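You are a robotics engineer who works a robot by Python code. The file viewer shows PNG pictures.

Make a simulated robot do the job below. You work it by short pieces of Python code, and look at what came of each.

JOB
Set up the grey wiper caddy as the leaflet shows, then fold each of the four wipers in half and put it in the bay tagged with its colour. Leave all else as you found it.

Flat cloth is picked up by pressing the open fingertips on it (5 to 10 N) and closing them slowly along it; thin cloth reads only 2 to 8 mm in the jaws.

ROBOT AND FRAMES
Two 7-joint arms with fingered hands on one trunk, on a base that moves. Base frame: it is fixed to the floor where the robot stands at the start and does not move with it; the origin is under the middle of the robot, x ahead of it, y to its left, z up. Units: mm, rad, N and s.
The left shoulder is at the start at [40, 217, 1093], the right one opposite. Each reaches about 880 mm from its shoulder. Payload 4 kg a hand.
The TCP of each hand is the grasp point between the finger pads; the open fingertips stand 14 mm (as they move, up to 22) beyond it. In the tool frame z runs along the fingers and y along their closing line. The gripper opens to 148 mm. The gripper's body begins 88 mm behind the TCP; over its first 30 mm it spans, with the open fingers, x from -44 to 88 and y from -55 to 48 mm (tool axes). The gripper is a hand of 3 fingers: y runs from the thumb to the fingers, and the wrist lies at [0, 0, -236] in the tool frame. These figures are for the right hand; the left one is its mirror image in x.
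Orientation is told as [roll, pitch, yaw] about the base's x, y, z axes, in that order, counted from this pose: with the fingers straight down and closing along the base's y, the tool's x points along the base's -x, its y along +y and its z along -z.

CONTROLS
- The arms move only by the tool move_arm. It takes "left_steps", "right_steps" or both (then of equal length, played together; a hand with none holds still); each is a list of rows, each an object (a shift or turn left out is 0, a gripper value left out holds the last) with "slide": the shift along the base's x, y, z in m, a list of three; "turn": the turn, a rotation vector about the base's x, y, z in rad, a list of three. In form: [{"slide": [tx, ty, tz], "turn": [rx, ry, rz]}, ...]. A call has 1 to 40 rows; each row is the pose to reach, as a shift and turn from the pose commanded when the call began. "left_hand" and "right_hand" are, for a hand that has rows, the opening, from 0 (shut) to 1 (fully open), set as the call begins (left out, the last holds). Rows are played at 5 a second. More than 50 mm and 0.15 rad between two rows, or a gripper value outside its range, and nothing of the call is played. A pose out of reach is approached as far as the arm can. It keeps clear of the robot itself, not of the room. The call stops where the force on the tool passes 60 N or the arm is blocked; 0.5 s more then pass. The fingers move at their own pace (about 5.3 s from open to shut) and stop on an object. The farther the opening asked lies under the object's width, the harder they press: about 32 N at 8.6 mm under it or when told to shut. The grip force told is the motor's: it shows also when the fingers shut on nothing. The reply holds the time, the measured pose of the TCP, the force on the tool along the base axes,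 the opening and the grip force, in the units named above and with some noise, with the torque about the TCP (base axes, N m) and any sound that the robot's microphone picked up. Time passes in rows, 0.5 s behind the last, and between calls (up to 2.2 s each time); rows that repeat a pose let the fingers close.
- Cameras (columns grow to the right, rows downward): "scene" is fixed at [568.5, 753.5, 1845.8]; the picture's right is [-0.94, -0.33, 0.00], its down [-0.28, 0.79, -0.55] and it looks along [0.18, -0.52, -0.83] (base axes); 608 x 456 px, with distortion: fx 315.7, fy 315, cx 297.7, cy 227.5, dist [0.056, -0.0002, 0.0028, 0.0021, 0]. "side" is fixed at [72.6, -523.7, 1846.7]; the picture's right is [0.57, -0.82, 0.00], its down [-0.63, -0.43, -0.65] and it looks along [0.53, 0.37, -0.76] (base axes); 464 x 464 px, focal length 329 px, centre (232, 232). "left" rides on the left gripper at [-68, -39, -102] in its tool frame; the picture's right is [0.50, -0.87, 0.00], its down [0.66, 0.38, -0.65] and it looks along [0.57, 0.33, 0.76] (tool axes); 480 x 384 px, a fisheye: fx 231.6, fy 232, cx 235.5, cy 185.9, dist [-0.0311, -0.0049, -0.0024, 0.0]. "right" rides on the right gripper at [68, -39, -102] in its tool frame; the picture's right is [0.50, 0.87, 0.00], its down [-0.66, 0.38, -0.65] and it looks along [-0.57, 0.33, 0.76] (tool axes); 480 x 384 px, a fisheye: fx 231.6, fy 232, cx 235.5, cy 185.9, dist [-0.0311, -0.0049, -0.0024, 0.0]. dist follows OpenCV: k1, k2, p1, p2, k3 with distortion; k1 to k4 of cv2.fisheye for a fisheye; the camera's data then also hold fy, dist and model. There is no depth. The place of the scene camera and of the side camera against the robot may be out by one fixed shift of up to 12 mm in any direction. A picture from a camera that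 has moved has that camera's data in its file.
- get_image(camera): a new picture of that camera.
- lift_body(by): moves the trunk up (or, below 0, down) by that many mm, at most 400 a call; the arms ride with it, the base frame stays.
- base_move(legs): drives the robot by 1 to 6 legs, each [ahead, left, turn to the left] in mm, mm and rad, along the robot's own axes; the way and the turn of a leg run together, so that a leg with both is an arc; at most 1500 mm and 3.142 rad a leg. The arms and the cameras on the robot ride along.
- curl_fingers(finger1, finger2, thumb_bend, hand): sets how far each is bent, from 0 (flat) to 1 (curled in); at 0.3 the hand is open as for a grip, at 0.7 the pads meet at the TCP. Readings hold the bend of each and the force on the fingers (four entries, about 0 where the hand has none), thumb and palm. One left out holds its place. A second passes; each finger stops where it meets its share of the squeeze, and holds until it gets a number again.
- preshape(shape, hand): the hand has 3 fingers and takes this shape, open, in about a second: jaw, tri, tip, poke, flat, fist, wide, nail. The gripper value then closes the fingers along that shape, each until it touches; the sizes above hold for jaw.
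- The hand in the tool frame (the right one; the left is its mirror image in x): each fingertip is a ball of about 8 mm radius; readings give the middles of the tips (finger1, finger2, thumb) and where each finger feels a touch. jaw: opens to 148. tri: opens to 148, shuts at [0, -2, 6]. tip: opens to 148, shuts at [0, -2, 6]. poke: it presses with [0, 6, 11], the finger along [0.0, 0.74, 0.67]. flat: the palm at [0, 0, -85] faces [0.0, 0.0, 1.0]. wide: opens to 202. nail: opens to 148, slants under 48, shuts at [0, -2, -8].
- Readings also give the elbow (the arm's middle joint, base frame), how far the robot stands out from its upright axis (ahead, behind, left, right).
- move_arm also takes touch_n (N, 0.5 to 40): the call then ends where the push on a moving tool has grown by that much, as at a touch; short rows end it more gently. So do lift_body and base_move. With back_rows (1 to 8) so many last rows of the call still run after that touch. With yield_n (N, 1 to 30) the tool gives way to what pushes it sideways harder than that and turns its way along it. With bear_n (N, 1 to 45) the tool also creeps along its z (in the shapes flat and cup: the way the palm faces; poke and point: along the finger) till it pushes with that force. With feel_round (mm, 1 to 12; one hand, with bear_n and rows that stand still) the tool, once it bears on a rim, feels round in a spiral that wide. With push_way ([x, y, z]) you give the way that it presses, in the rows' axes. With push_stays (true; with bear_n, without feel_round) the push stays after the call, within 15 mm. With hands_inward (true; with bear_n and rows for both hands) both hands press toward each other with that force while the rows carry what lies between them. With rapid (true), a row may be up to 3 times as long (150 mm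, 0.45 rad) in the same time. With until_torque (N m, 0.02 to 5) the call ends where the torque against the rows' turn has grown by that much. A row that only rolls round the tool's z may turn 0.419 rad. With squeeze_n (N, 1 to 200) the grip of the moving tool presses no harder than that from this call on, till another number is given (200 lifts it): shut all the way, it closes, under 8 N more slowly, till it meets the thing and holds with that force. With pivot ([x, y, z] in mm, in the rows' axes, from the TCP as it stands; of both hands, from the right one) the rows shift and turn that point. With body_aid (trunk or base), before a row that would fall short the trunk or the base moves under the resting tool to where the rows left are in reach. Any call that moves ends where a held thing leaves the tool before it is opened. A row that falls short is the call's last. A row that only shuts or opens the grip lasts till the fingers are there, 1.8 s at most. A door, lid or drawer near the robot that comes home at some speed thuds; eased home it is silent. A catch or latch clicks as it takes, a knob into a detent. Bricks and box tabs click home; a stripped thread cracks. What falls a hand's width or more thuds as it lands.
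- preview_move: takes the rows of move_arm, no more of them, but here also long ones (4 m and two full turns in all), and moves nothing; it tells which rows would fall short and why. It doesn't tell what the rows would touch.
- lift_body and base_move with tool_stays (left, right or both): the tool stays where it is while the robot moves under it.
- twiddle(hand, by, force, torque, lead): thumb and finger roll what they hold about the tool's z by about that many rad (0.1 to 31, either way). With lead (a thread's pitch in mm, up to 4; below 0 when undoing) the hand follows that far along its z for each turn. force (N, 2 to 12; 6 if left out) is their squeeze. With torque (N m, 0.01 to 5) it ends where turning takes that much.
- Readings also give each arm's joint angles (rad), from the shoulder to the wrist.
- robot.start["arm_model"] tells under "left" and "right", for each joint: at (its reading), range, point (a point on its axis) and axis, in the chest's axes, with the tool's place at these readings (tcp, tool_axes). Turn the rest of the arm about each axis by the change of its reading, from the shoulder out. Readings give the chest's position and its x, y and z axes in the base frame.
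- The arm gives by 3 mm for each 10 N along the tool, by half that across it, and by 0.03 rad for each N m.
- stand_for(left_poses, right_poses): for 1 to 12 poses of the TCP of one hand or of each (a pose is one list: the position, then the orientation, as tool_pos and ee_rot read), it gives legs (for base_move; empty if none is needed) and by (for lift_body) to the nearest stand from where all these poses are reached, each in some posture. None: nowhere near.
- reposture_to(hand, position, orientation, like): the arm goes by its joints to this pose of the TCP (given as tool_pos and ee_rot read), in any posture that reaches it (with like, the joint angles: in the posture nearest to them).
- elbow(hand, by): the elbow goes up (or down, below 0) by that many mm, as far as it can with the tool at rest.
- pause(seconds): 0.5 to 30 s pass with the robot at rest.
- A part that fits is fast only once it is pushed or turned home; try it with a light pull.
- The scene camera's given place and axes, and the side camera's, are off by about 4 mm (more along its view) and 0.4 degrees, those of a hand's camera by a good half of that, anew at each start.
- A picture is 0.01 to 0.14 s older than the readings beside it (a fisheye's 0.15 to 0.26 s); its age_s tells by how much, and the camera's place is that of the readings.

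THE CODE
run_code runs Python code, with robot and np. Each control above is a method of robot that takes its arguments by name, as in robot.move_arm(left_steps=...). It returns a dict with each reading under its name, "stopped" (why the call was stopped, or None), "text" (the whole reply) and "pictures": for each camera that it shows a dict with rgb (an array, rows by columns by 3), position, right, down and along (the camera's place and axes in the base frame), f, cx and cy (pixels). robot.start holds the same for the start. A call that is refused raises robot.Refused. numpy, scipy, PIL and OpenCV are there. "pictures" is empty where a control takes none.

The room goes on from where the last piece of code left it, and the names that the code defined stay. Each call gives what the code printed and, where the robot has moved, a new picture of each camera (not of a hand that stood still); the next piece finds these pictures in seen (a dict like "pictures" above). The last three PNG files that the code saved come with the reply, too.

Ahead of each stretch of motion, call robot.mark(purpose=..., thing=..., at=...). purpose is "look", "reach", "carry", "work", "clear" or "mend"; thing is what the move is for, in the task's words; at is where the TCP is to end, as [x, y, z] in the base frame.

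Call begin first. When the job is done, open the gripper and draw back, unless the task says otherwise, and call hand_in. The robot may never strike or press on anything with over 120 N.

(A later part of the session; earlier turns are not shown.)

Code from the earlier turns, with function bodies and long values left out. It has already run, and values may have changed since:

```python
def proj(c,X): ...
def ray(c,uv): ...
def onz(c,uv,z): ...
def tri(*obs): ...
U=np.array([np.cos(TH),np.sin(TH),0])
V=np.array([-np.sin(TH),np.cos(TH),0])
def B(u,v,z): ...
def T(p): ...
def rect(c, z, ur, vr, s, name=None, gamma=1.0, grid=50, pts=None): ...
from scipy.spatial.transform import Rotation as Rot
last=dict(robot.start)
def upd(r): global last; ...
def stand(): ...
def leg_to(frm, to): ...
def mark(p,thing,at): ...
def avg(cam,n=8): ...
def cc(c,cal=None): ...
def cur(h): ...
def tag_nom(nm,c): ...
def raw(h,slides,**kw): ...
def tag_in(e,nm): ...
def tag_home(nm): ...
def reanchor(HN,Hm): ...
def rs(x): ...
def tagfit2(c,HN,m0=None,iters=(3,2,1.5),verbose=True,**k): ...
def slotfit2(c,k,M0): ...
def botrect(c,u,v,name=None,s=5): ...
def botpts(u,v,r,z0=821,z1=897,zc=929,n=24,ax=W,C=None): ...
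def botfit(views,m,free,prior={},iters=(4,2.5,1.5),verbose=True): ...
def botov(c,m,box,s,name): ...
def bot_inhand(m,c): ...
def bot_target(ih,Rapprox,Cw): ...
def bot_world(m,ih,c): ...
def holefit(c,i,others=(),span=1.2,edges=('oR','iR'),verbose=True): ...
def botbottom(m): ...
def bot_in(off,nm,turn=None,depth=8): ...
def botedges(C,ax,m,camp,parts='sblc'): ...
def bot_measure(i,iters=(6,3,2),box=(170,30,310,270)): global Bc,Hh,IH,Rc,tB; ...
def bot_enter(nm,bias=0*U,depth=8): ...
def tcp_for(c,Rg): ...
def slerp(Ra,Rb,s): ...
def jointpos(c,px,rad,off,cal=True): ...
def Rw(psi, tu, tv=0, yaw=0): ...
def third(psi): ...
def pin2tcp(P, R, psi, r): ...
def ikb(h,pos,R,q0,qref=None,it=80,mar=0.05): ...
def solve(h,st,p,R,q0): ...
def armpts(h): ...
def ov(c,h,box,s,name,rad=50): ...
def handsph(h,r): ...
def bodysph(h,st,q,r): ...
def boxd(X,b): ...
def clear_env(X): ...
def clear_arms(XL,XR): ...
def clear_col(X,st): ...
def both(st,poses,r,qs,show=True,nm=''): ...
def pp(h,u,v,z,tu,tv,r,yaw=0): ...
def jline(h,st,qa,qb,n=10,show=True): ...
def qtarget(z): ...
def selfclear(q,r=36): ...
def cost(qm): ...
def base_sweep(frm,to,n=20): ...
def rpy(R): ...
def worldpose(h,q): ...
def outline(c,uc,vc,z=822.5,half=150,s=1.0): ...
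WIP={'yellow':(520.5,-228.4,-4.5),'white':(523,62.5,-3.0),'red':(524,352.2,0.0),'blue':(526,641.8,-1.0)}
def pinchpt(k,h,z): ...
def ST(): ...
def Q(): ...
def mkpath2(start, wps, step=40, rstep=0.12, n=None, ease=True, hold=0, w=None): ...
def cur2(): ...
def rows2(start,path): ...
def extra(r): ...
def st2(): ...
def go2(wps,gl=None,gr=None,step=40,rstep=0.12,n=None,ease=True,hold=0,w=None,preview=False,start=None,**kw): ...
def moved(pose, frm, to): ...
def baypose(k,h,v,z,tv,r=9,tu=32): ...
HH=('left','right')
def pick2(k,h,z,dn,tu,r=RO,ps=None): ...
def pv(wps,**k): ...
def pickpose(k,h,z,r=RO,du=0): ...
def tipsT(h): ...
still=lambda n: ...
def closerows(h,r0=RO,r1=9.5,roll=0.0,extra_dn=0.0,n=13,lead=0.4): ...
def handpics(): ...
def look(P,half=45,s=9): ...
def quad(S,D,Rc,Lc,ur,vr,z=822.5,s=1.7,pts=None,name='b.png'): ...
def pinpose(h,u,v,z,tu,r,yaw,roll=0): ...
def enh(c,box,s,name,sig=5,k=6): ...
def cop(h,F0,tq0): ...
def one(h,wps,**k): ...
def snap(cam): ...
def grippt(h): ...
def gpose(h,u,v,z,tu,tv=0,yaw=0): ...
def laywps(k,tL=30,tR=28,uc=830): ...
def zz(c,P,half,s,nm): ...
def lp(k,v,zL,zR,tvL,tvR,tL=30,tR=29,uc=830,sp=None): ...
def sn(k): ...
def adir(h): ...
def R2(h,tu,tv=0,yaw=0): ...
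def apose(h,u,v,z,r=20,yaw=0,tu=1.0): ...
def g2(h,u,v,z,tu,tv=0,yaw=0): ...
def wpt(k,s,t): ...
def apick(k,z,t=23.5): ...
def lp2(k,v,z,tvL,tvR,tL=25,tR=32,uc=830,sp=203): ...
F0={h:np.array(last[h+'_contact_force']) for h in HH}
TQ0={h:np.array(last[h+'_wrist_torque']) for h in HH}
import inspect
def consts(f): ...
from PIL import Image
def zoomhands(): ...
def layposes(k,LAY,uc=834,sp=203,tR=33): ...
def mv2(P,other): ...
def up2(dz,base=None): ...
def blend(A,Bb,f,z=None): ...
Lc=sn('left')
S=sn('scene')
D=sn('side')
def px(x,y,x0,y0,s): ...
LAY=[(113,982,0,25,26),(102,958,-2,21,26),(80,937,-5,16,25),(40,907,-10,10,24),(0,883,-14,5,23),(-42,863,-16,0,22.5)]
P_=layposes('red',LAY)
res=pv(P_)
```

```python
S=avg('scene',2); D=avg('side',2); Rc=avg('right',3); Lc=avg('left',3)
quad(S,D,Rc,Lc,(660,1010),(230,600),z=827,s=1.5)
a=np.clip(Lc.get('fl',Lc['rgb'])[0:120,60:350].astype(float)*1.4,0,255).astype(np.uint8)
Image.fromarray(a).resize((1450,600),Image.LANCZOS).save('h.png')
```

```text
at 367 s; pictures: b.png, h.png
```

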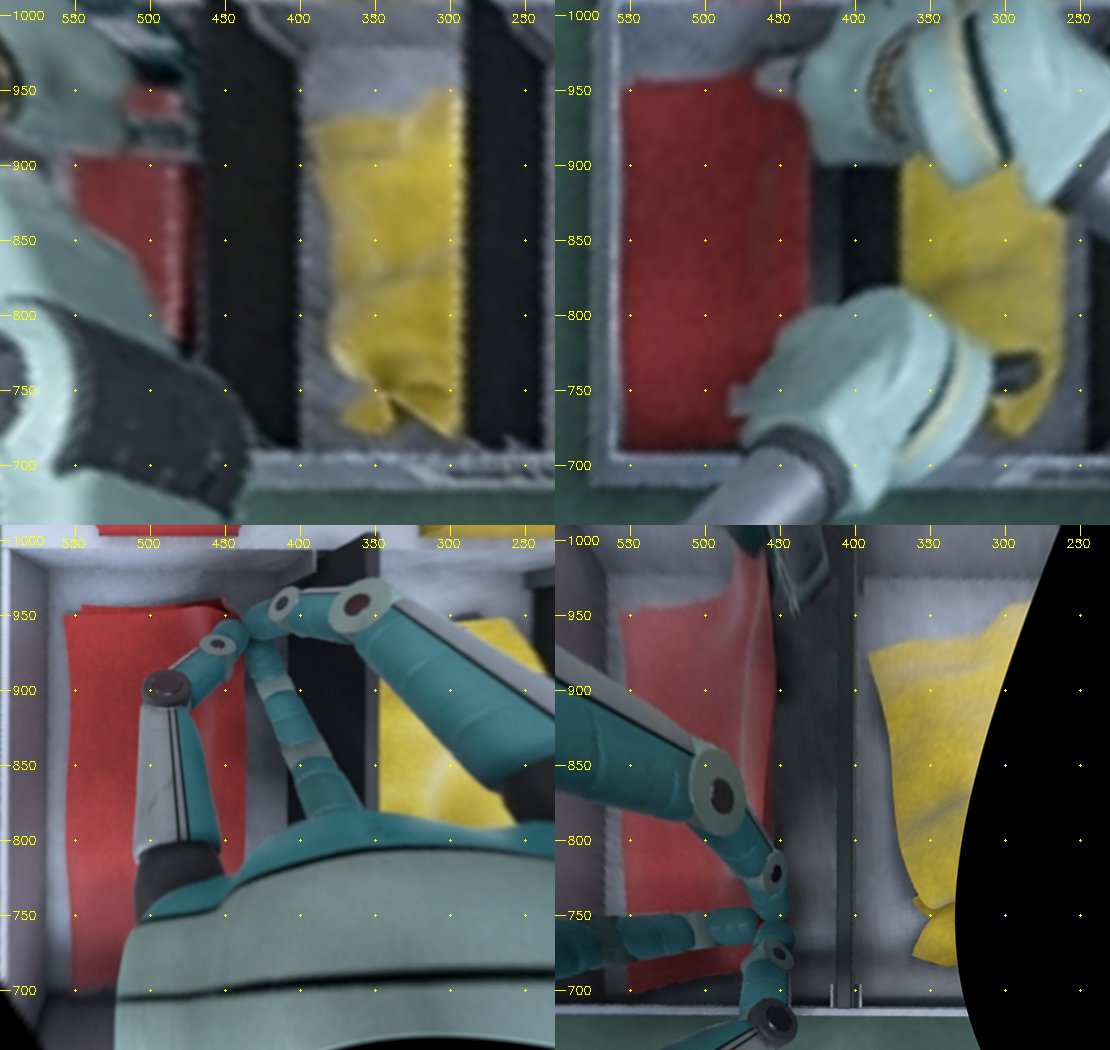

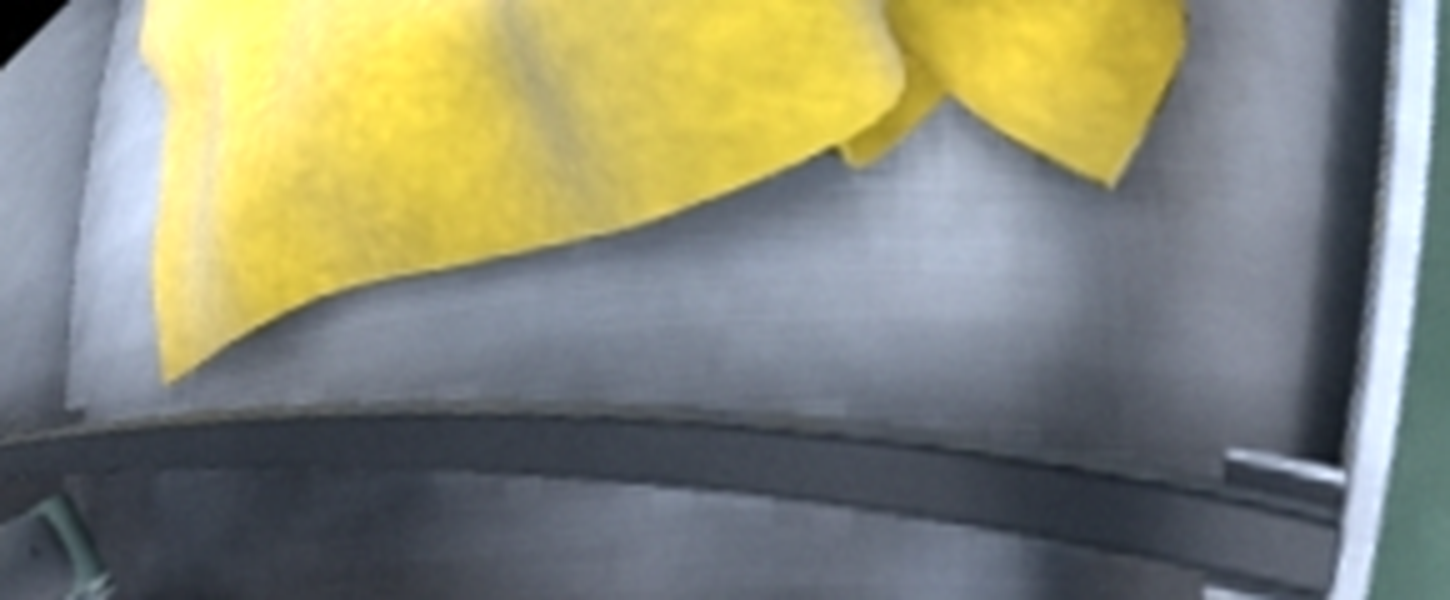

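```python
o=outline if False else None
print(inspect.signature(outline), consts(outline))
stB=(103,WIP['blue'][1]-30.5,23)
s0=cur2()
def sh2(du,dv,dz,base=None):
    b=base or cur2(); return {h:(b[h][0]+du*U+dv*V+np.array([0,0,dz]),b[h][1]) for h in b}
PB=mv2(apick('blue',915),stB)
Wr=[sh2(0,3,6),sh2(0,8,40),blend(sh2(0,8,40),PB,0.15,945),blend(sh2(0,8,40),PB,0.55,958),blend(sh2(0,8,40),PB,0.88,940),PB]
for w_ in Wr: print([T(w_[h][0]).round(0) for h in HH])
print(pv(Wr))
q0={h:np.array(last[h+'_joint angles']) for h in HH}
for w_ in Wr: q0=both(ST(),w_,16,q0)
from PIL import Image
im=rect(cc(S),(360,700),(480,800),822.5,2.5) if False else None
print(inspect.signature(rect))
```

```text
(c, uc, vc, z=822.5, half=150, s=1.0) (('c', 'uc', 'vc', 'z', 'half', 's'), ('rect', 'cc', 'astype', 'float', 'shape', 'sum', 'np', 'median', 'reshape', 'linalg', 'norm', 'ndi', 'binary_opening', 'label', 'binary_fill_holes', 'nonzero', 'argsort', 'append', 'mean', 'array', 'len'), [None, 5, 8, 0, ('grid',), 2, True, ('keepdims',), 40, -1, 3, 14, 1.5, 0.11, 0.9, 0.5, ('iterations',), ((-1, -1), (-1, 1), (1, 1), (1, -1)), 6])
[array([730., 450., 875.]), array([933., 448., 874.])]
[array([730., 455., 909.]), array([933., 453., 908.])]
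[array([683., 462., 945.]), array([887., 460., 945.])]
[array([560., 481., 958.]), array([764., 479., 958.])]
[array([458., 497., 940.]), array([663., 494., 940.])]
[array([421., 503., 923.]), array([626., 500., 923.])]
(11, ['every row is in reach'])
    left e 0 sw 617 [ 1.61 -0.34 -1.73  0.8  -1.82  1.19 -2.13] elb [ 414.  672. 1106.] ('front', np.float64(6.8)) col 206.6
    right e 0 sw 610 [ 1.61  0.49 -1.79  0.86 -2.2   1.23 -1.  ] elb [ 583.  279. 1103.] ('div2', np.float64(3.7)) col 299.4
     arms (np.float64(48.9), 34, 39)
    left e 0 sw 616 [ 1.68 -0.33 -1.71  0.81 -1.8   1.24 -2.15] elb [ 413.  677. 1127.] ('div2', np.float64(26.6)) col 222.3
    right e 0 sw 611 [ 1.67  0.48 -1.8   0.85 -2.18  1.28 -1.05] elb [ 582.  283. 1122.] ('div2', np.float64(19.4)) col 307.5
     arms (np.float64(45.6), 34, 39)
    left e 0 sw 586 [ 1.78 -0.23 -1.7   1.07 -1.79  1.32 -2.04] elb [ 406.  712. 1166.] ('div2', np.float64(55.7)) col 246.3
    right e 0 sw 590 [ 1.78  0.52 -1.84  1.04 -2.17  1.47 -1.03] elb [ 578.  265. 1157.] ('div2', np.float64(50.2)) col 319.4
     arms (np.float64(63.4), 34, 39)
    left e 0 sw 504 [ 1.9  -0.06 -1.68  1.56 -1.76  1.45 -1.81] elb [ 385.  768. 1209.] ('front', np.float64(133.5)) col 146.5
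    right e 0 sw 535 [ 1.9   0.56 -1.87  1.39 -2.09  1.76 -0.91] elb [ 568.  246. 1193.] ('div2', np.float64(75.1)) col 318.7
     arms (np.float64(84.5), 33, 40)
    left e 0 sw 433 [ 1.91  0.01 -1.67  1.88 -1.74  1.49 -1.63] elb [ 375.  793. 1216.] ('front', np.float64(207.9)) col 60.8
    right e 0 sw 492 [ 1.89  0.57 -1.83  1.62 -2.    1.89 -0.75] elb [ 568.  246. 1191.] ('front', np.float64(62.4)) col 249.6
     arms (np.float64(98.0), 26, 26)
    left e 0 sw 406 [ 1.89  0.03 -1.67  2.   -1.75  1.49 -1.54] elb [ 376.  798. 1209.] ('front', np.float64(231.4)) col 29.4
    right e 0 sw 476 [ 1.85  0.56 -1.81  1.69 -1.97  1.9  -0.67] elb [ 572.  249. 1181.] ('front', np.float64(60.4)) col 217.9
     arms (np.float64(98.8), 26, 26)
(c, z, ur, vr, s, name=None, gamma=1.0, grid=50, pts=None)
at 367 s; pictures: scene, side
```

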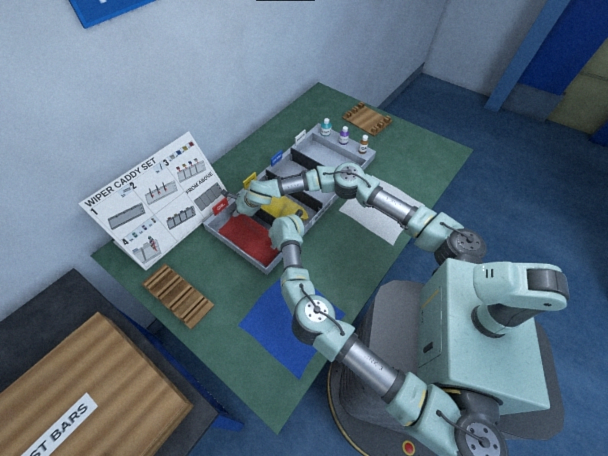

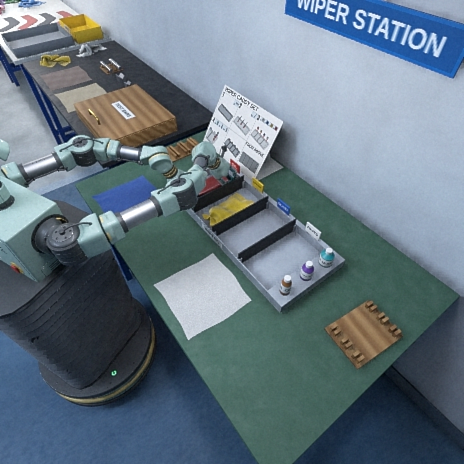

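```python
mark('clear','red wiper',Wr[2]['right'][0])
rows_=[sh2(0,0,0),sh2(0,0.5,1),sh2(0,2,4),sh2(0,5,16),sh2(0,8,36),sh2(-6,10,56),sh2(-16,12,70)]
def gorows(path,gl=None,gr=None,**kw):
    a=rows2(cur2(),path)
    if gl is not None: a['left_hand']=gl
    if gr is not None: a['right_hand']=gr
    r=robot.move_arm(**a,**kw); upd(r); extra(r); st2(); return r
print(rows2(cur2(),rows_[:2]))
```

```text
Traceback (most recent call last):
  File "code177", line 8, in <module>
    print(rows2(cur2(),rows_[:2]))
          ~~~~~^^^^^^^^^^^^^^^^^^
  File "code115", line 26, in rows2
    def rows2(start,path): return {h+'_steps':torows(*start[h],path[h]) for h in path}
                                   ~^~~~~~~~~
TypeError: unsupported operand type(s) for +: 'dict' and 'str'
at 367 s; pictures: none, as the robot has not moved
```

```python
def gorows(path,gl=None,gr=None,**kw):
    a=rows2(cur2(),{h:[p[h] for p in path] for h in path[0]})
    if gl is not None: a['left_hand']=gl
    if gr is not None: a['right_hand']=gr
    r=robot.move_arm(**a,**kw); upd(r); extra(r); st2(); return r
a=rows2(cur2(),{h:[p[h] for p in rows_] for h in HH}); print(a['left_steps'][-1],a['right_steps'][-1])
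assert abs(a['left_steps'][-1]['slide'][2]-0.07)<0.002
r=gorows(rows_,gl=17/148,gr=17/148)
```

```text
{'slide': [-0.01139422774294667, 0.016436896730887583, 0.07], 'turn': [1.4463023690096869e-16, 1.0782981687724342e-16, 7.182831537509868e-17]} {'slide': [-0.01139422774294667, 0.016436896730887583, 0.07], 'turn': [-5.494149800261571e-16, -9.732211928142962e-17, -1.2787904108508517e-16]}
left t 368.9 T [713.6 459.5 939.7] zdir [ 0.38 -0.25 -0.89] ydir [0.8  0.57 0.18] F [ 0.1  0.6 -0.7] tq [-0.12  0.04 -0.11] gap 17.0 gf 0.1 stop None
   q [ 1.76 -0.24 -1.7   1.03 -1.81  1.25 -2.02] elb [ 411.  709. 1157.] tips [[-14.4, 7.8, 6.4], [14.5, 8.9, 5.4], [0.1, -15.8, 6.3]] stand [100.1 466.9  23. ] chestz 1093.8
   ff [0.1, 0.1, 0.1, 0.0, 0.1, 0.0] meanF [0.24, 2.09, 9.9]
right t 368.9 T [916.7 457.3 937.7] zdir [ 0.55  0.   -0.84] ydir [ 0. -1. -0.] F [ 0.2 -0.7 -2.8] tq [ 0.14 -0.22  0.11] gap 17.8 gf 0.0 stop None
   q [ 1.76  0.55 -1.83  1.07 -2.23  1.38 -0.96] elb [ 584.  257. 1149.] tips [[13.9, 8.1, 5.4], [-13.4, 7.4, 6.6], [0.1, -17.4, 5.8]] stand [100.1 466.9  23. ] chestz 1093.8
   ff [0.0, 0.1, 0.0, 0.1, 0.0, 0.1] meanF [-1.37, 0.43, 2.91]
at 369 s; pictures: scene, right, left, side
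```

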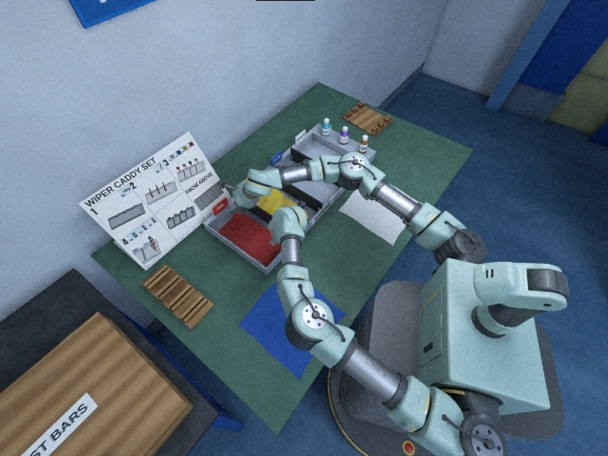

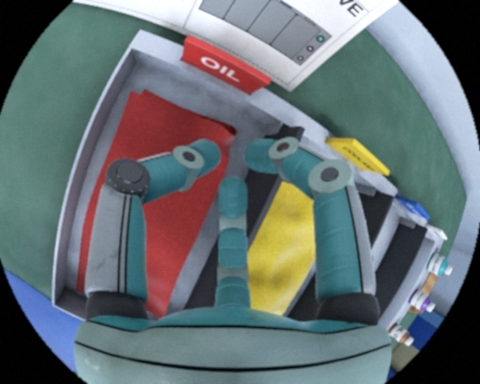

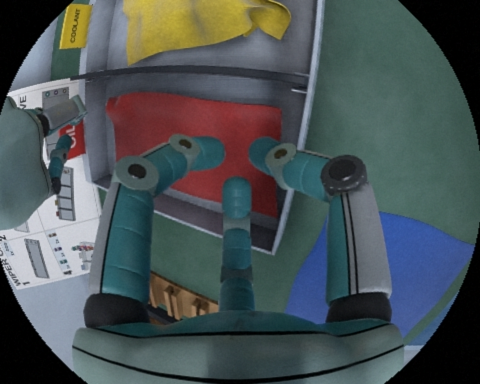

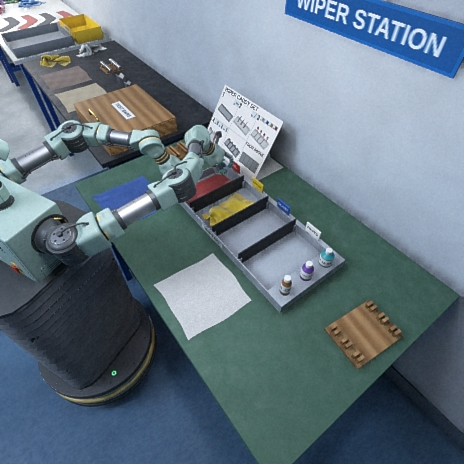

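```python
Ly=avg('left',4); Ry=avg('right',4)
s0=cur2()
PB=mv2(apick('blue',905),stB)
Wr=[blend(s0,PB,0.3,956),blend(s0,PB,0.6,952),blend(s0,PB,0.88,932),PB]
res=pv(Wr); print(res)
if res[1]==['every row is in reach']:
    mark('reach','blue wiper',apick('blue',834.5)['right'][0])
    go2(Wr,gl=24/148,gr=24/148,step=38,rstep=0.1)
    r=robot.base_move(legs=[leg_to(stand(),stB)]); upd(r); extra(r); st2()
    for h in HH: print(h,tipsT(h))
```

```text
(9, ['every row is in reach'])
left t 372.4 T [421.7 502.8 913.2] zdir [ 0.02 -0.1  -0.99] ydir [ 0.88  0.48 -0.04] F [ 0.2 -0.3 -0.7] tq [ 0.05  0.06 -0.01] gap 24.1 gf 0.0 stop None
   q [ 1.88  0.02 -1.68  2.04 -1.78  1.48 -1.49] elb [ 382.  800. 1202.] tips [[-17.0, 9.4, 6.4], [16.7, 9.7, 6.1], [0.9, -19.0, 5.8]] stand [100.1 466.9  23. ] chestz 1094.3
   ff [0.0, 0.0, 0.1, 0.0, 0.0, 0.1] meanF [0.24, 2.09, 9.9]
right t 372.4 T [626.5 500.1 913.2] zdir [ 0.01 -0.1  -0.99] ydir [-0.02 -0.99  0.1 ] F [-0.8 -0.5 -0.2] tq [ 0.08 -0.13  0.  ] gap 24.1 gf 0.1 stop None
   q [ 1.86  0.58 -1.82  1.75 -1.97  1.87 -0.61] elb [ 577.  247. 1180.] tips [[16.4, 9.5, 5.6], [-16.7, 10.0, 6.4], [-0.6, -19.6, 5.8]] stand [100.1 466.9  23. ] chestz 1094.3
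   ff [0.1, 0.0, 0.1, 0.0, 0.0, 0.0] meanF [-1.37, 0.43, 2.91]
left t 374.6 T [425.  646.8 913.1] zdir [ 0.02 -0.1  -0.99] ydir [ 0.88  0.48 -0.04] F [-0.3 -0.5 -1.6] tq [ 0.06 -0.01  0.  ] gap 24.1 gf 0.1 stop None
   q [ 1.88  0.02 -1.68  2.04 -1.78  1.48 -1.49] elb [ 384.  945. 1202.] tips [[-17.0, 9.4, 6.4], [16.7, 9.7, 6.1], [0.9, -19.0, 5.8]] stand [106.8 612.7  23.3] chestz 1094.3
   ff [0.1, 0.0, 0.1, 0.0, 0.1, 0.1] meanF [0.24, 2.09, 9.9]
right t 374.6 T [629.7 643.8 913.1] zdir [ 0.02 -0.1  -0.99] ydir [-0.02 -0.99  0.1 ] F [-0.8 -0.2 -0.8] tq [ 0.   -0.14  0.01] gap 24.1 gf 0.1 stop None
   q [ 1.86  0.58 -1.82  1.75 -1.97  1.87 -0.61] elb [ 580.  390. 1180.] tips [[16.4, 9.5, 5.6], [-16.7, 10.0, 6.4], [-0.6, -19.6, 5.8]] stand [106.8 612.7  23.3] chestz 1094.3
   ff [0.0, 0.0, 0.0, 0.0, 0.0, 0.1] meanF [-1.37, 0.43, 2.91]
left [[441.5 635.9 908.1]
 [425.5 665.4 905. ]
 [408.  637.8 907.9]]
right [[646.  633.5 908.8]
 [612.9 633.5 907.4]
 [629.5 662.7 905.4]]
at 375 s; pictures: scene, right, left, side
```

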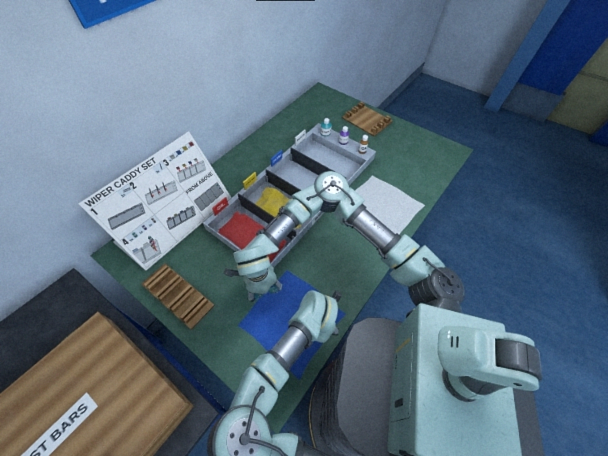

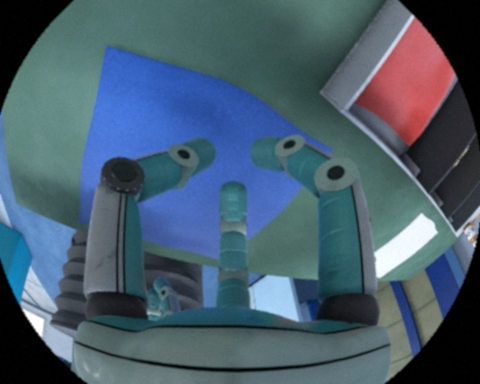

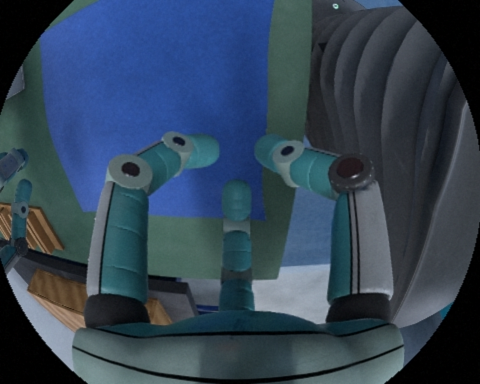

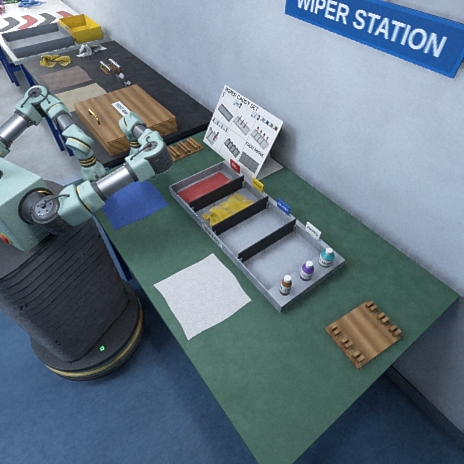

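```python
S=avg('scene',2); D=avg('side',2); Rc=avg('right',2); Lc=avg('left',2)
pts=[]
quad(S,D,Rc,Lc,(370,680),(490,800),s=1.7)
print([T(apick('blue',834.5)[h][0]).round(1) for h in HH], wpt('blue',-102,23.5), wpt('blue',103,23.5))
```

```text
[array([424. , 647.8, 842.6]), array([629. , 644.2, 842.6])] (np.float64(424.42566664532427), np.float64(667.076566292778)) (np.float64(629.3944441523845), np.float64(663.4988229731349))
at 375 s; pictures: b.png
```

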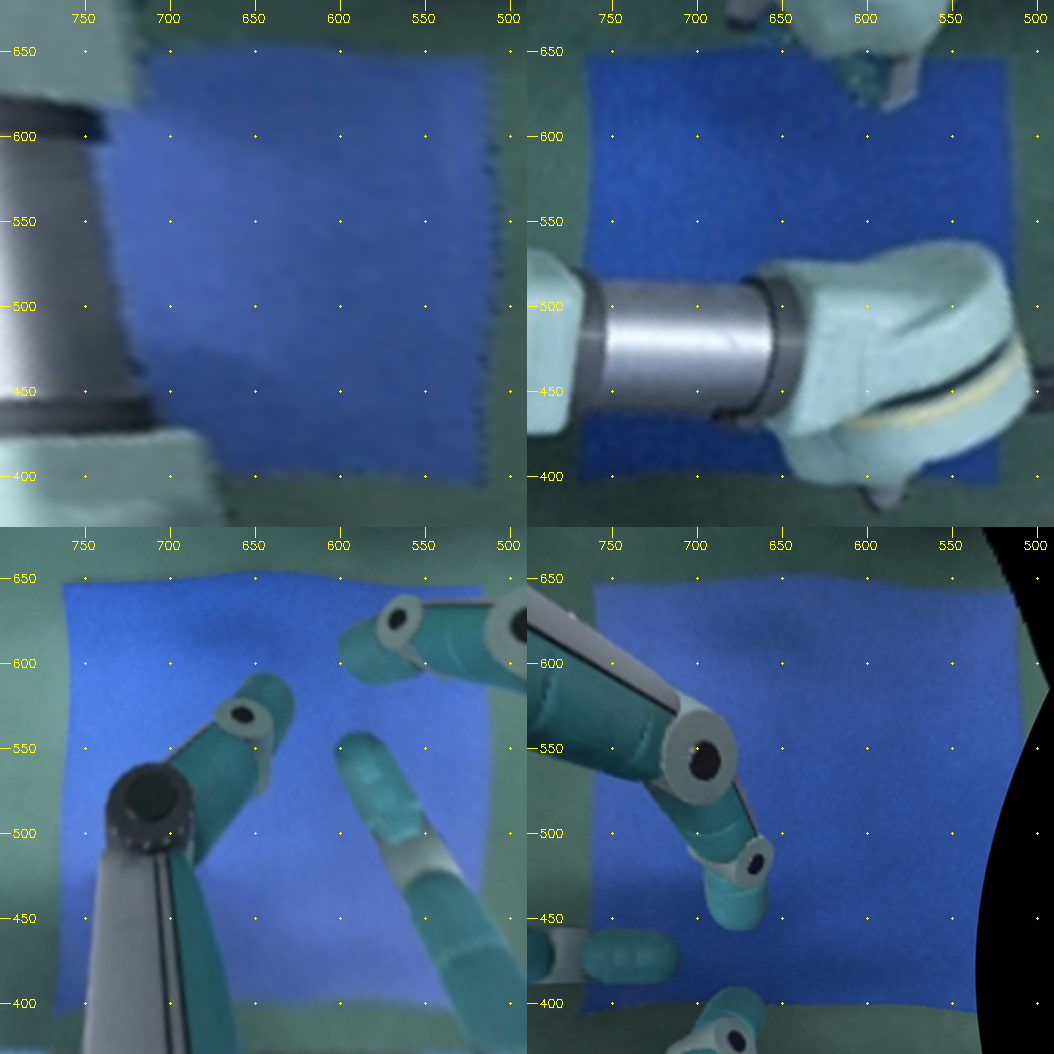

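```python
def ridge(k,t=26,drag=24):
    global F0,TQ0
    mark('reach',k+' wiper',apick(k,834.5,t)['right'][0])
    go2([apick(k,834.5,t)],step=22,rstep=0.1)
    F0={h:np.array(last[h+'_contact_force']) for h in HH}; TQ0={h:np.array(last[h+'_wrist_torque']) for h in HH}
    for h in HH: print(h,tipsT(h))
    mark('work',k+' wiper (pinch up its middle line)',cur('right')[0]-drag*V+np.array([0,0,-4]))
    rows=[{'slide':[0,0,0]}]*3+[{'slide':list(-V*s*drag/24/1000)} for s in (3,8,13,18,22,24,24)]
    r=robot.move_arm(left_steps=rows,right_steps=rows,bear_n=4.5,push_way=[0,0,-1])
    upd(r); extra(r); st2()
    for h in HH: print(h,tipsT(h),cop(h,F0[h],TQ0[h]),last[h+'_bend'])
s0=cur2(); res=pv([apick('blue',834.5,26),apick('blue',830,2)]); print(res)
if res[1]==['every row is in reach']: ridge('blue')
```

```text
(5, ['every row is in reach'])
left t 376.3 T [424.1 650.8 842.4] zdir [ 0.02 -0.1  -0.99] ydir [ 0.88  0.48 -0.04] F [ 1.2 -1.1  0.1] tq [ 0.17  0.22 -0.01] gap 24.1 gf 0.0 stop None
   q [ 1.76  0.01 -1.8   2.06 -1.93  1.39 -1.41] elb [ 396.  943. 1156.] tips [[-17.0, 9.4, 6.4], [16.7, 9.7, 6.1], [0.9, -19.0, 5.8]] stand [106.8 612.6  23.3] chestz 1094.3
   ff [0.0, 0.1, 0.0, 0.0, 0.0, 0.0] meanF [0.24, 2.09, 9.9]
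right t 376.3 T [629.2 647.3 842.5] zdir [ 0.02 -0.1  -0.99] ydir [-0.02 -0.99  0.1 ] F [-0.9  0.2 -0.9] tq [-0.04 -0.15  0.01] gap 24.1 gf 0.0 stop None
   q [ 1.72  0.57 -1.84  1.76 -2.04  1.76 -0.53] elb [ 588.  397. 1136.] tips [[16.4, 9.5, 5.6], [-16.7, 10.0, 6.4], [-0.6, -19.6, 5.8]] stand [106.8 612.6  23.3] chestz 1094.3
   ff [0.0, 0.0, 0.0, 0.0, 0.1, 0.1] meanF [-1.37, 0.43, 2.91]
left [[440.7 639.9 837.4]
 [424.7 669.4 834.3]
 [407.2 641.8 837.2]]
right [[645.5 637.  838.2]
 [612.4 637.  836.9]
 [629.  666.2 834.8]]
left t 379.0 T [424.2 626.4 838.5] zdir [ 0.02 -0.1  -0.99] ydir [ 0.88  0.48 -0.03] F [ 0.9 -0.7 -0.3] tq [ 0.02  0.2  -0.02] gap 23.3 gf 0.0 stop None
   q [ 1.75 -0.07 -1.8   2.01 -1.94  1.4  -1.38] elb [ 405.  919. 1152.] tips [[-17.0, 9.4, 6.4], [15.0, 8.6, 5.1], [0.9, -19.0, 5.8]] stand [106.7 612.5  23.3] chestz 1094.3
   ff [0.0, 0.0, 0.0, 0.0, 0.0, 0.0] meanF [0.24, 2.09, 9.9]
right t 379.0 T [629.  624.  836.9] zdir [ 0.02 -0.1  -0.99] ydir [-0.02 -0.99  0.1 ] F [-0.3  2.6  2.5] tq [-0.06 -0.2   0.  ] gap 22.9 gf 0.0 stop None
   q [ 1.72  0.63 -1.86  1.81 -2.06  1.74 -0.53] elb [ 585.  373. 1133.] tips [[16.4, 9.5, 5.6], [-16.7, 10.0, 6.4], [0.2, -17.8, 5.1]] stand [106.7 612.5  23.3] chestz 1094.3
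   ff [0.0, 0.0, 0.0, 0.0, 0.1, 0.0] meanF [-1.37, 0.43, 2.91]
left [[440.8 615.5 833.5]
 [424.6 643.1 831.7]
 [407.3 617.4 833.3]] (array([-70.9, 371.6]), np.float64(-0.4)) [0.63, 0.65, 0.63]
right [[645.4 613.8 832.5]
 [612.3 613.7 831.1]
 [629.6 641.3 830.1]] (array([13.9, -4.7]), np.float64(3.4)) [0.64, 0.64, 0.64]
at 379 s; pictures: scene, right, left, side
```

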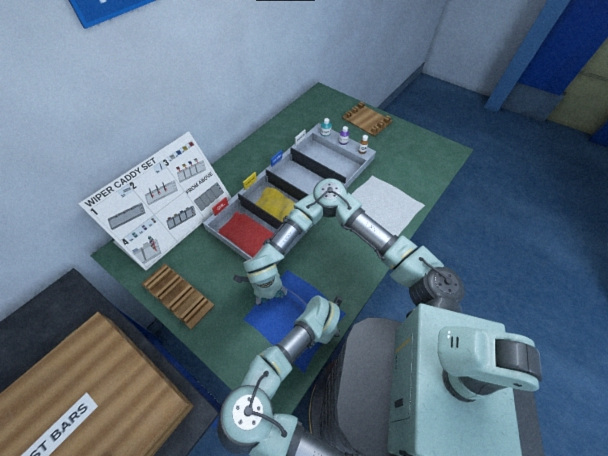

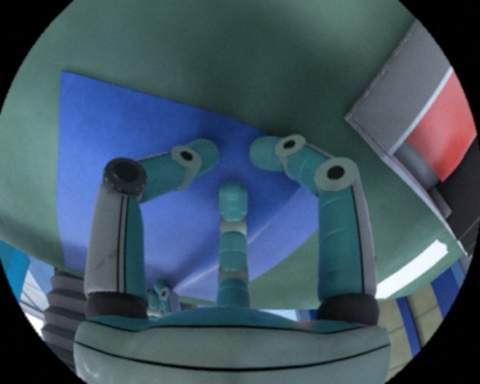

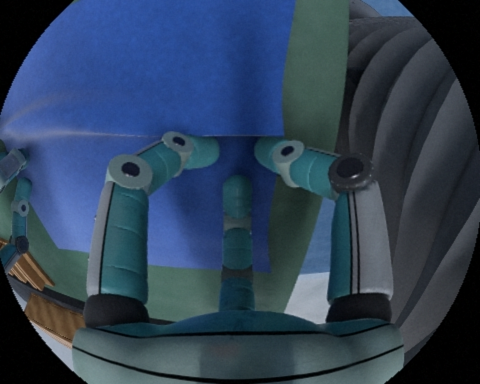

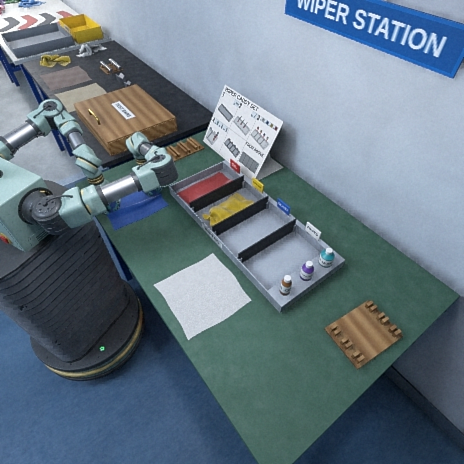

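```python
S=avg('scene',2); D=avg('side',2); Rc=avg('right',3); Lc=avg('left',3)
quad(S,D,Rc,Lc,(370,680),(490,800),s=1.7)
def handzoom(Lc,Rc,g=1.5,box=(60,300,60,400)):
    y0,y1,x0,x1=box
    a=np.clip(Lc.get('fl',Lc['rgb'])[y0:y1,x0:x1].astype(float)*g,0,255).astype(np.uint8)
    b=np.clip(Rc.get('fl',Rc['rgb'])[y0:y1,x0:x1].astype(float)*g*0.8,0,255).astype(np.uint8)
    Image.fromarray(np.hstack([a,b])).resize((int((x1-x0)*2*2.7),int((y1-y0)*2.7)),Image.LANCZOS).save('h.png')
handzoom(Lc,Rc)
```

```text
at 379 s; pictures: b.png, h.png
```

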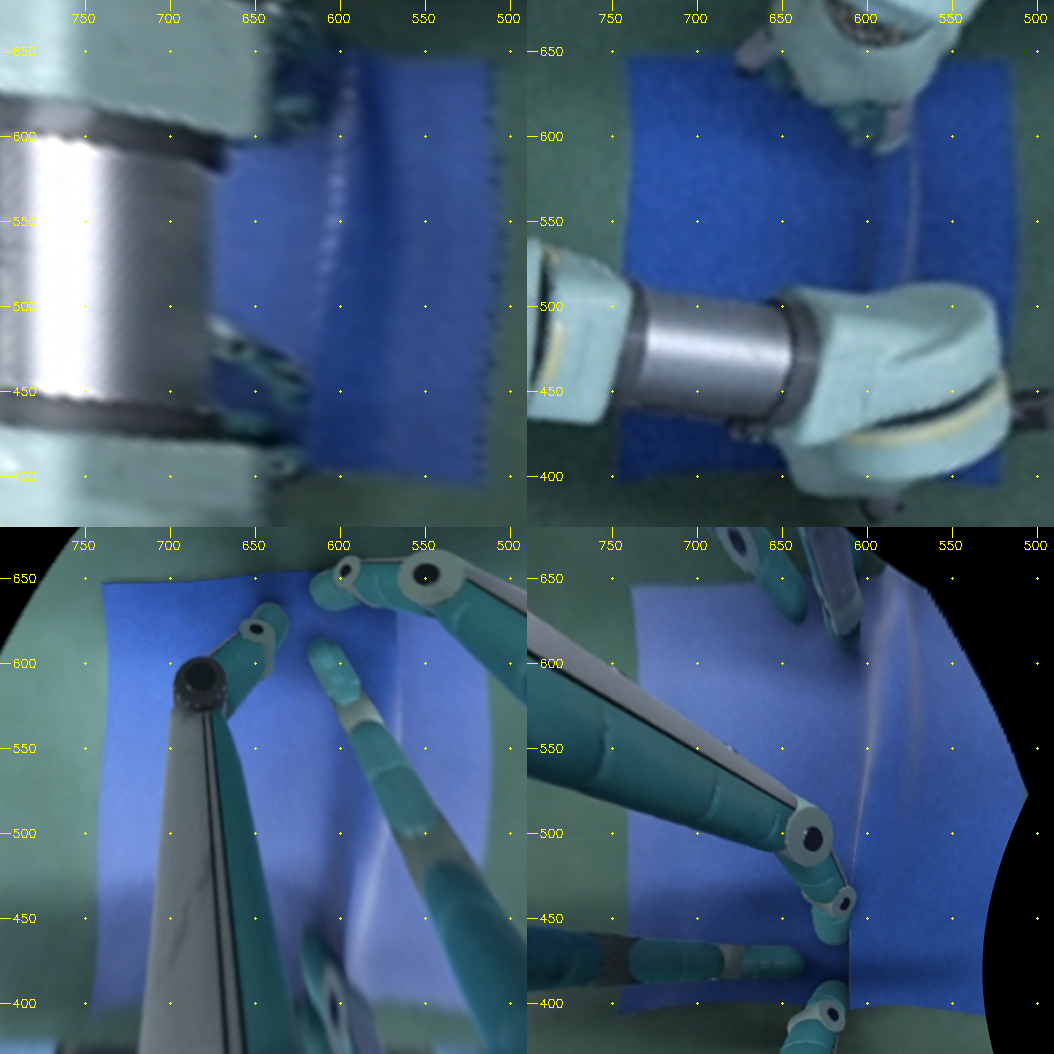

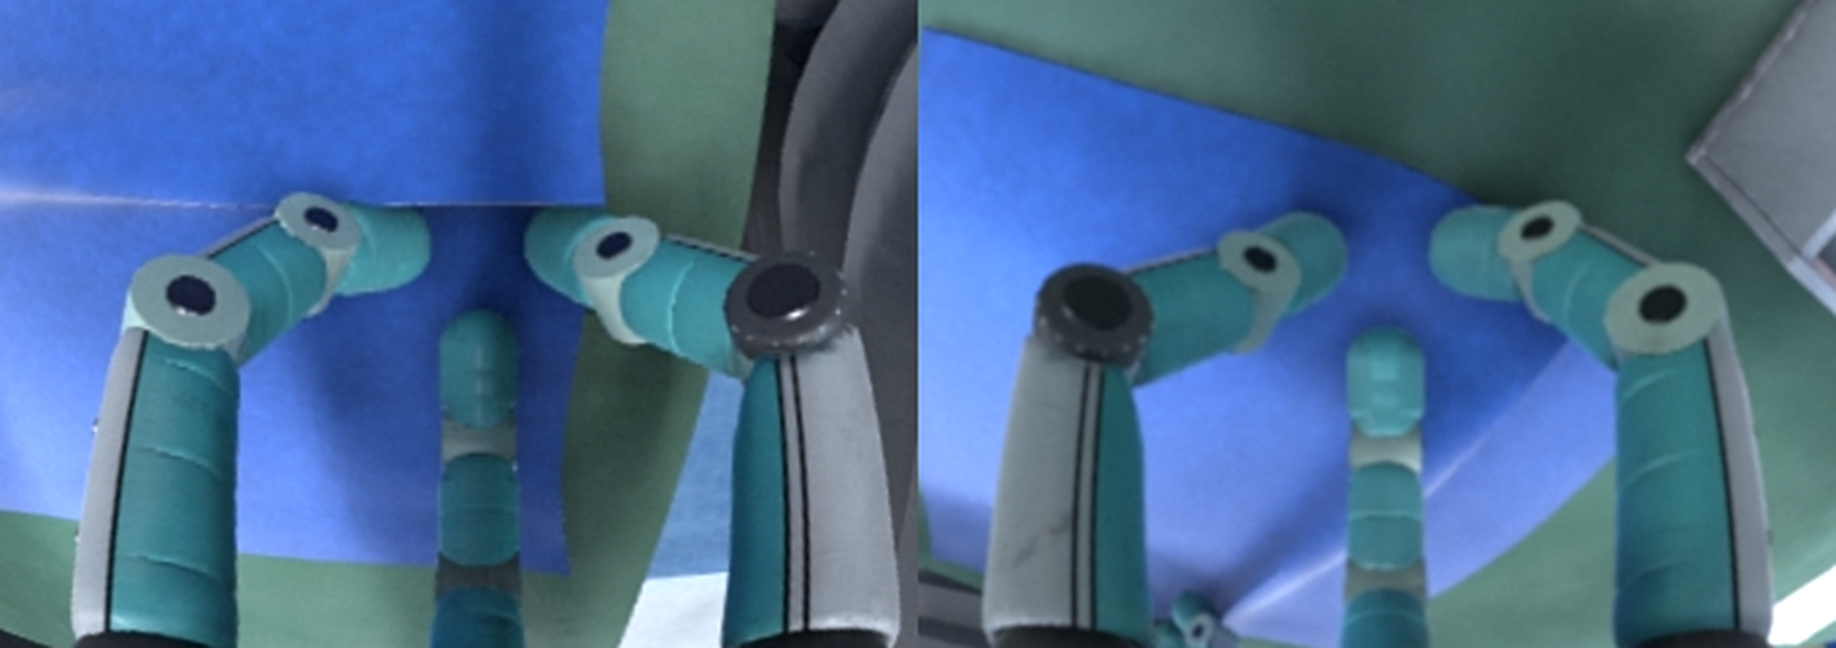

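```python
mark('mend','blue wiper (pull out the off-centre ridge)',cur('right')[0]+26*V)
rows=[{'slide':[0,0,0]}]*1+[{'slide':list(V*s/1000)} for s in (2,7,13,19,24,27)]
r=robot.move_arm(left_steps=rows,right_steps=rows,bear_n=4.5,push_way=[0,0,-1],squeeze_n=200)
upd(r); extra(r); st2()
for h in HH: print(h,tipsT(h),cop(h,F0[h],TQ0[h]),last[h+'_bend'])
S=avg('scene',2); D=avg('side',2); Rc=avg('right',3); Lc=avg('left',3)
quad(S,D,Rc,Lc,(370,680),(490,800),s=1.7)
```

```text
left t 381.0 T [423.9 651.  837.6] zdir [ 0.02 -0.1  -0.99] ydir [ 0.88  0.48 -0.03] F [ 1.4 -5.   5.8] tq [ 0.14  0.14 -0.02] gap 22.9 gf 0.1 stop None
   q [ 1.75  0.01 -1.82  2.06 -1.95  1.38 -1.4 ] elb [ 397.  945. 1153.] tips [[-17.0, 9.4, 6.4], [13.9, 9.3, 5.0], [0.9, -19.0, 5.8]] stand [106.7 612.6  23.3] chestz 1094.3
   ff [0.0, 0.1, 0.0, 0.0, 0.0, 0.1] meanF [0.24, 2.09, 9.9]
right t 381.0 T [628.9 648.3 836.7] zdir [ 0.02 -0.1  -0.99] ydir [-0.02 -0.99  0.1 ] F [-0.7 -5.4  6.5] tq [ 0.17 -0.1   0.  ] gap 22.9 gf 0.1 stop None
   q [ 1.71  0.56 -1.85  1.75 -2.05  1.75 -0.52] elb [ 589.  399. 1132.] tips [[16.4, 9.5, 5.6], [-16.7, 10.0, 6.4], [0.2, -17.8, 5.1]] stand [106.7 612.6  23.3] chestz 1094.3
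   ff [0.0, 0.1, 0.0, 0.0, 0.0, 0.0] meanF [-1.37, 0.43, 2.91]
left [[440.4 640.  832.6]
 [425.4 667.  830.9]
 [406.9 642.  832.3]] (array([14.4, -4.4]), np.float64(5.7)) [0.63, 0.66, 0.64]
right [[645.2 638.  832.4]
 [612.1 638.  831.1]
 [629.5 665.5 829.9]] (array([-6.8, 29.1]), np.float64(7.4)) [0.64, 0.64, 0.64]
at 381 s; pictures: scene, right, left, side, b.png
```

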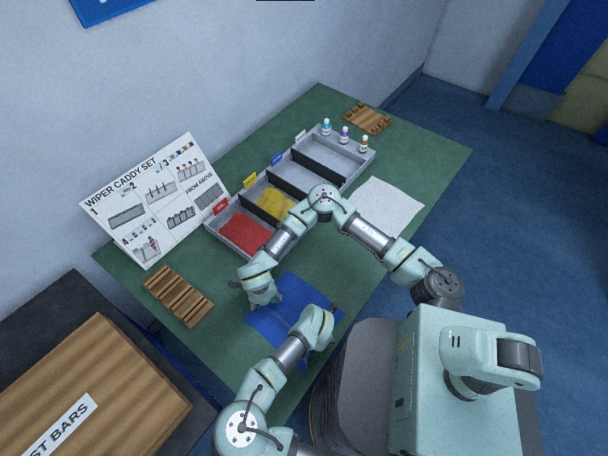

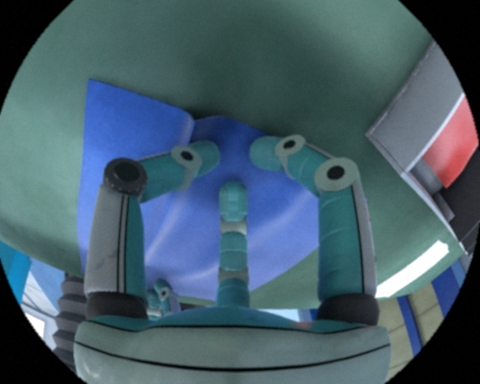

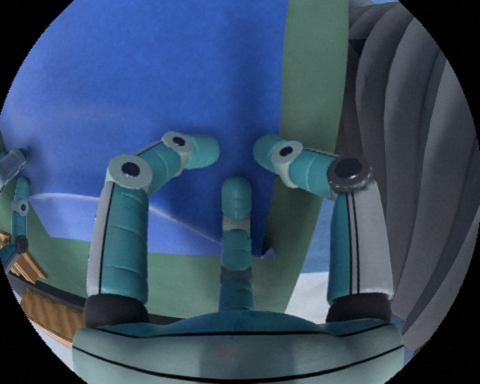

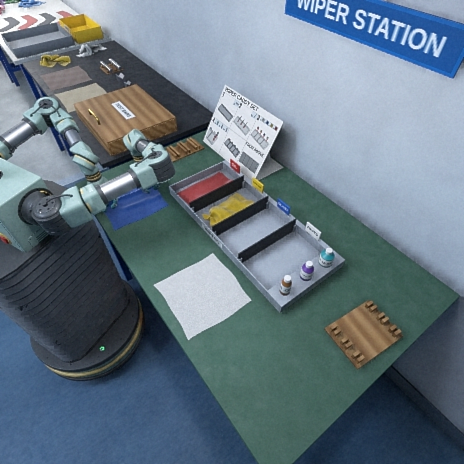

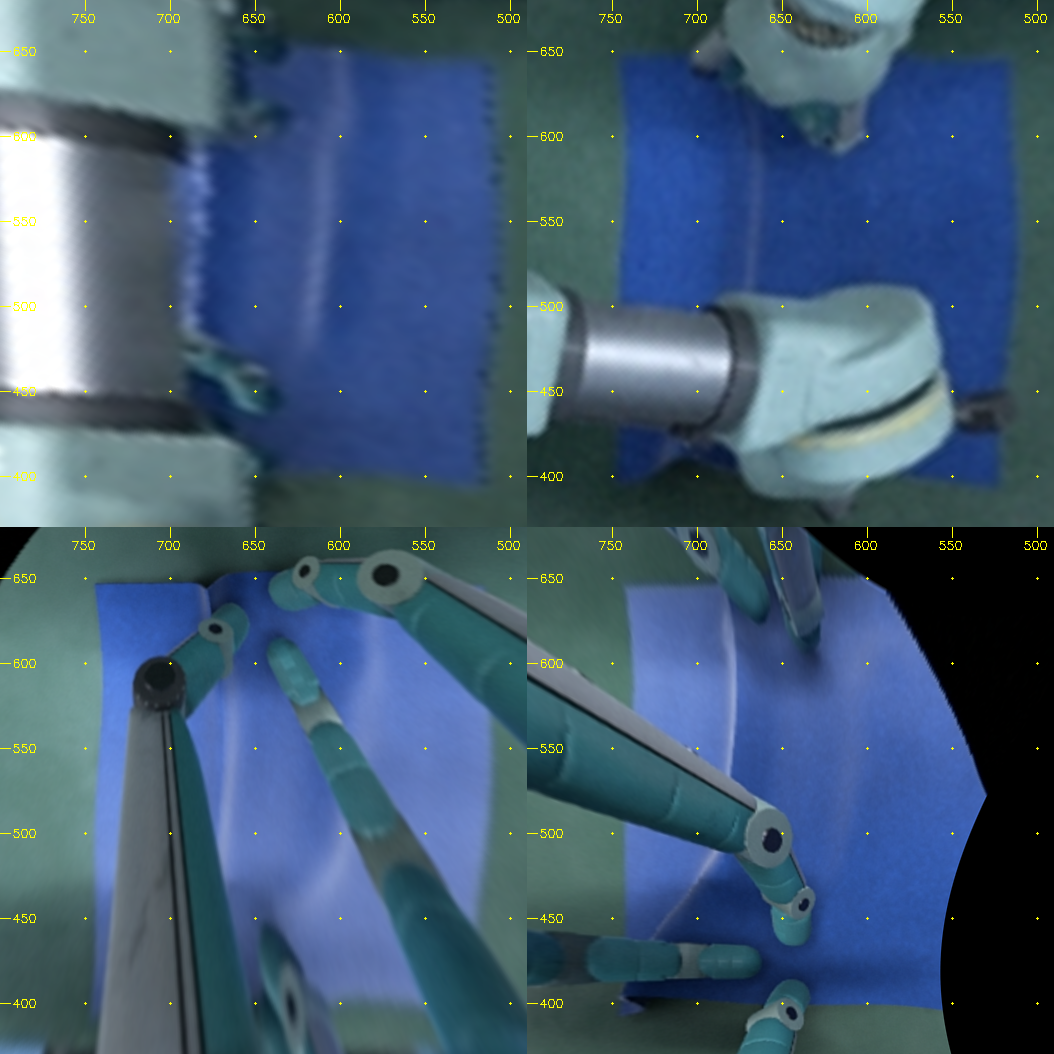

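```python
print(adir('left'),adir('right'))
def ad3(h):
    a=np.zeros(3); x=np.array(adir(h),float); a[:len(x)]=x; return a
def wide_pose(h,u,vA,z,rA=48,tu=1,tv=-0.9,yaw=0):
    R=R2(h,tu,tv,yaw); return (B(u,vA,z)-R@(rA*ad3(h)+np.array([0,0,6.1])),R)
PW={'left':wide_pose('left',424.5,669,835.5,yaw=-1),'right':wide_pose('right',629,663.5,835.5,yaw=-1)}
for h in HH: print(T(PW[h][0]).round(1), Rot.from_matrix(PW[h][1]@cur(h)[1].T).as_rotvec().round(3))
s0=cur2()
W_=[sh2(0,-1,6),blend(sh2(0,0,0),PW,0.5,845),PW]
print(pv(W_))
def bend(r): return 0.3+(82-r)/185
print(bend(48),bend(12),bend(20))
```

```text
[0.87 0.5  0.  ] [-0. -1.  0.]
[423.6 621.1 842.4] [ 0.09 -0.02  0.  ]
[628.1 615.6 842.4] [ 0.08 -0.03  0.  ]
(3, ['every row is in reach'])
0.4837837837837838 0.6783783783783783 0.6351351351351351
at 381 s; pictures: scene, side
```

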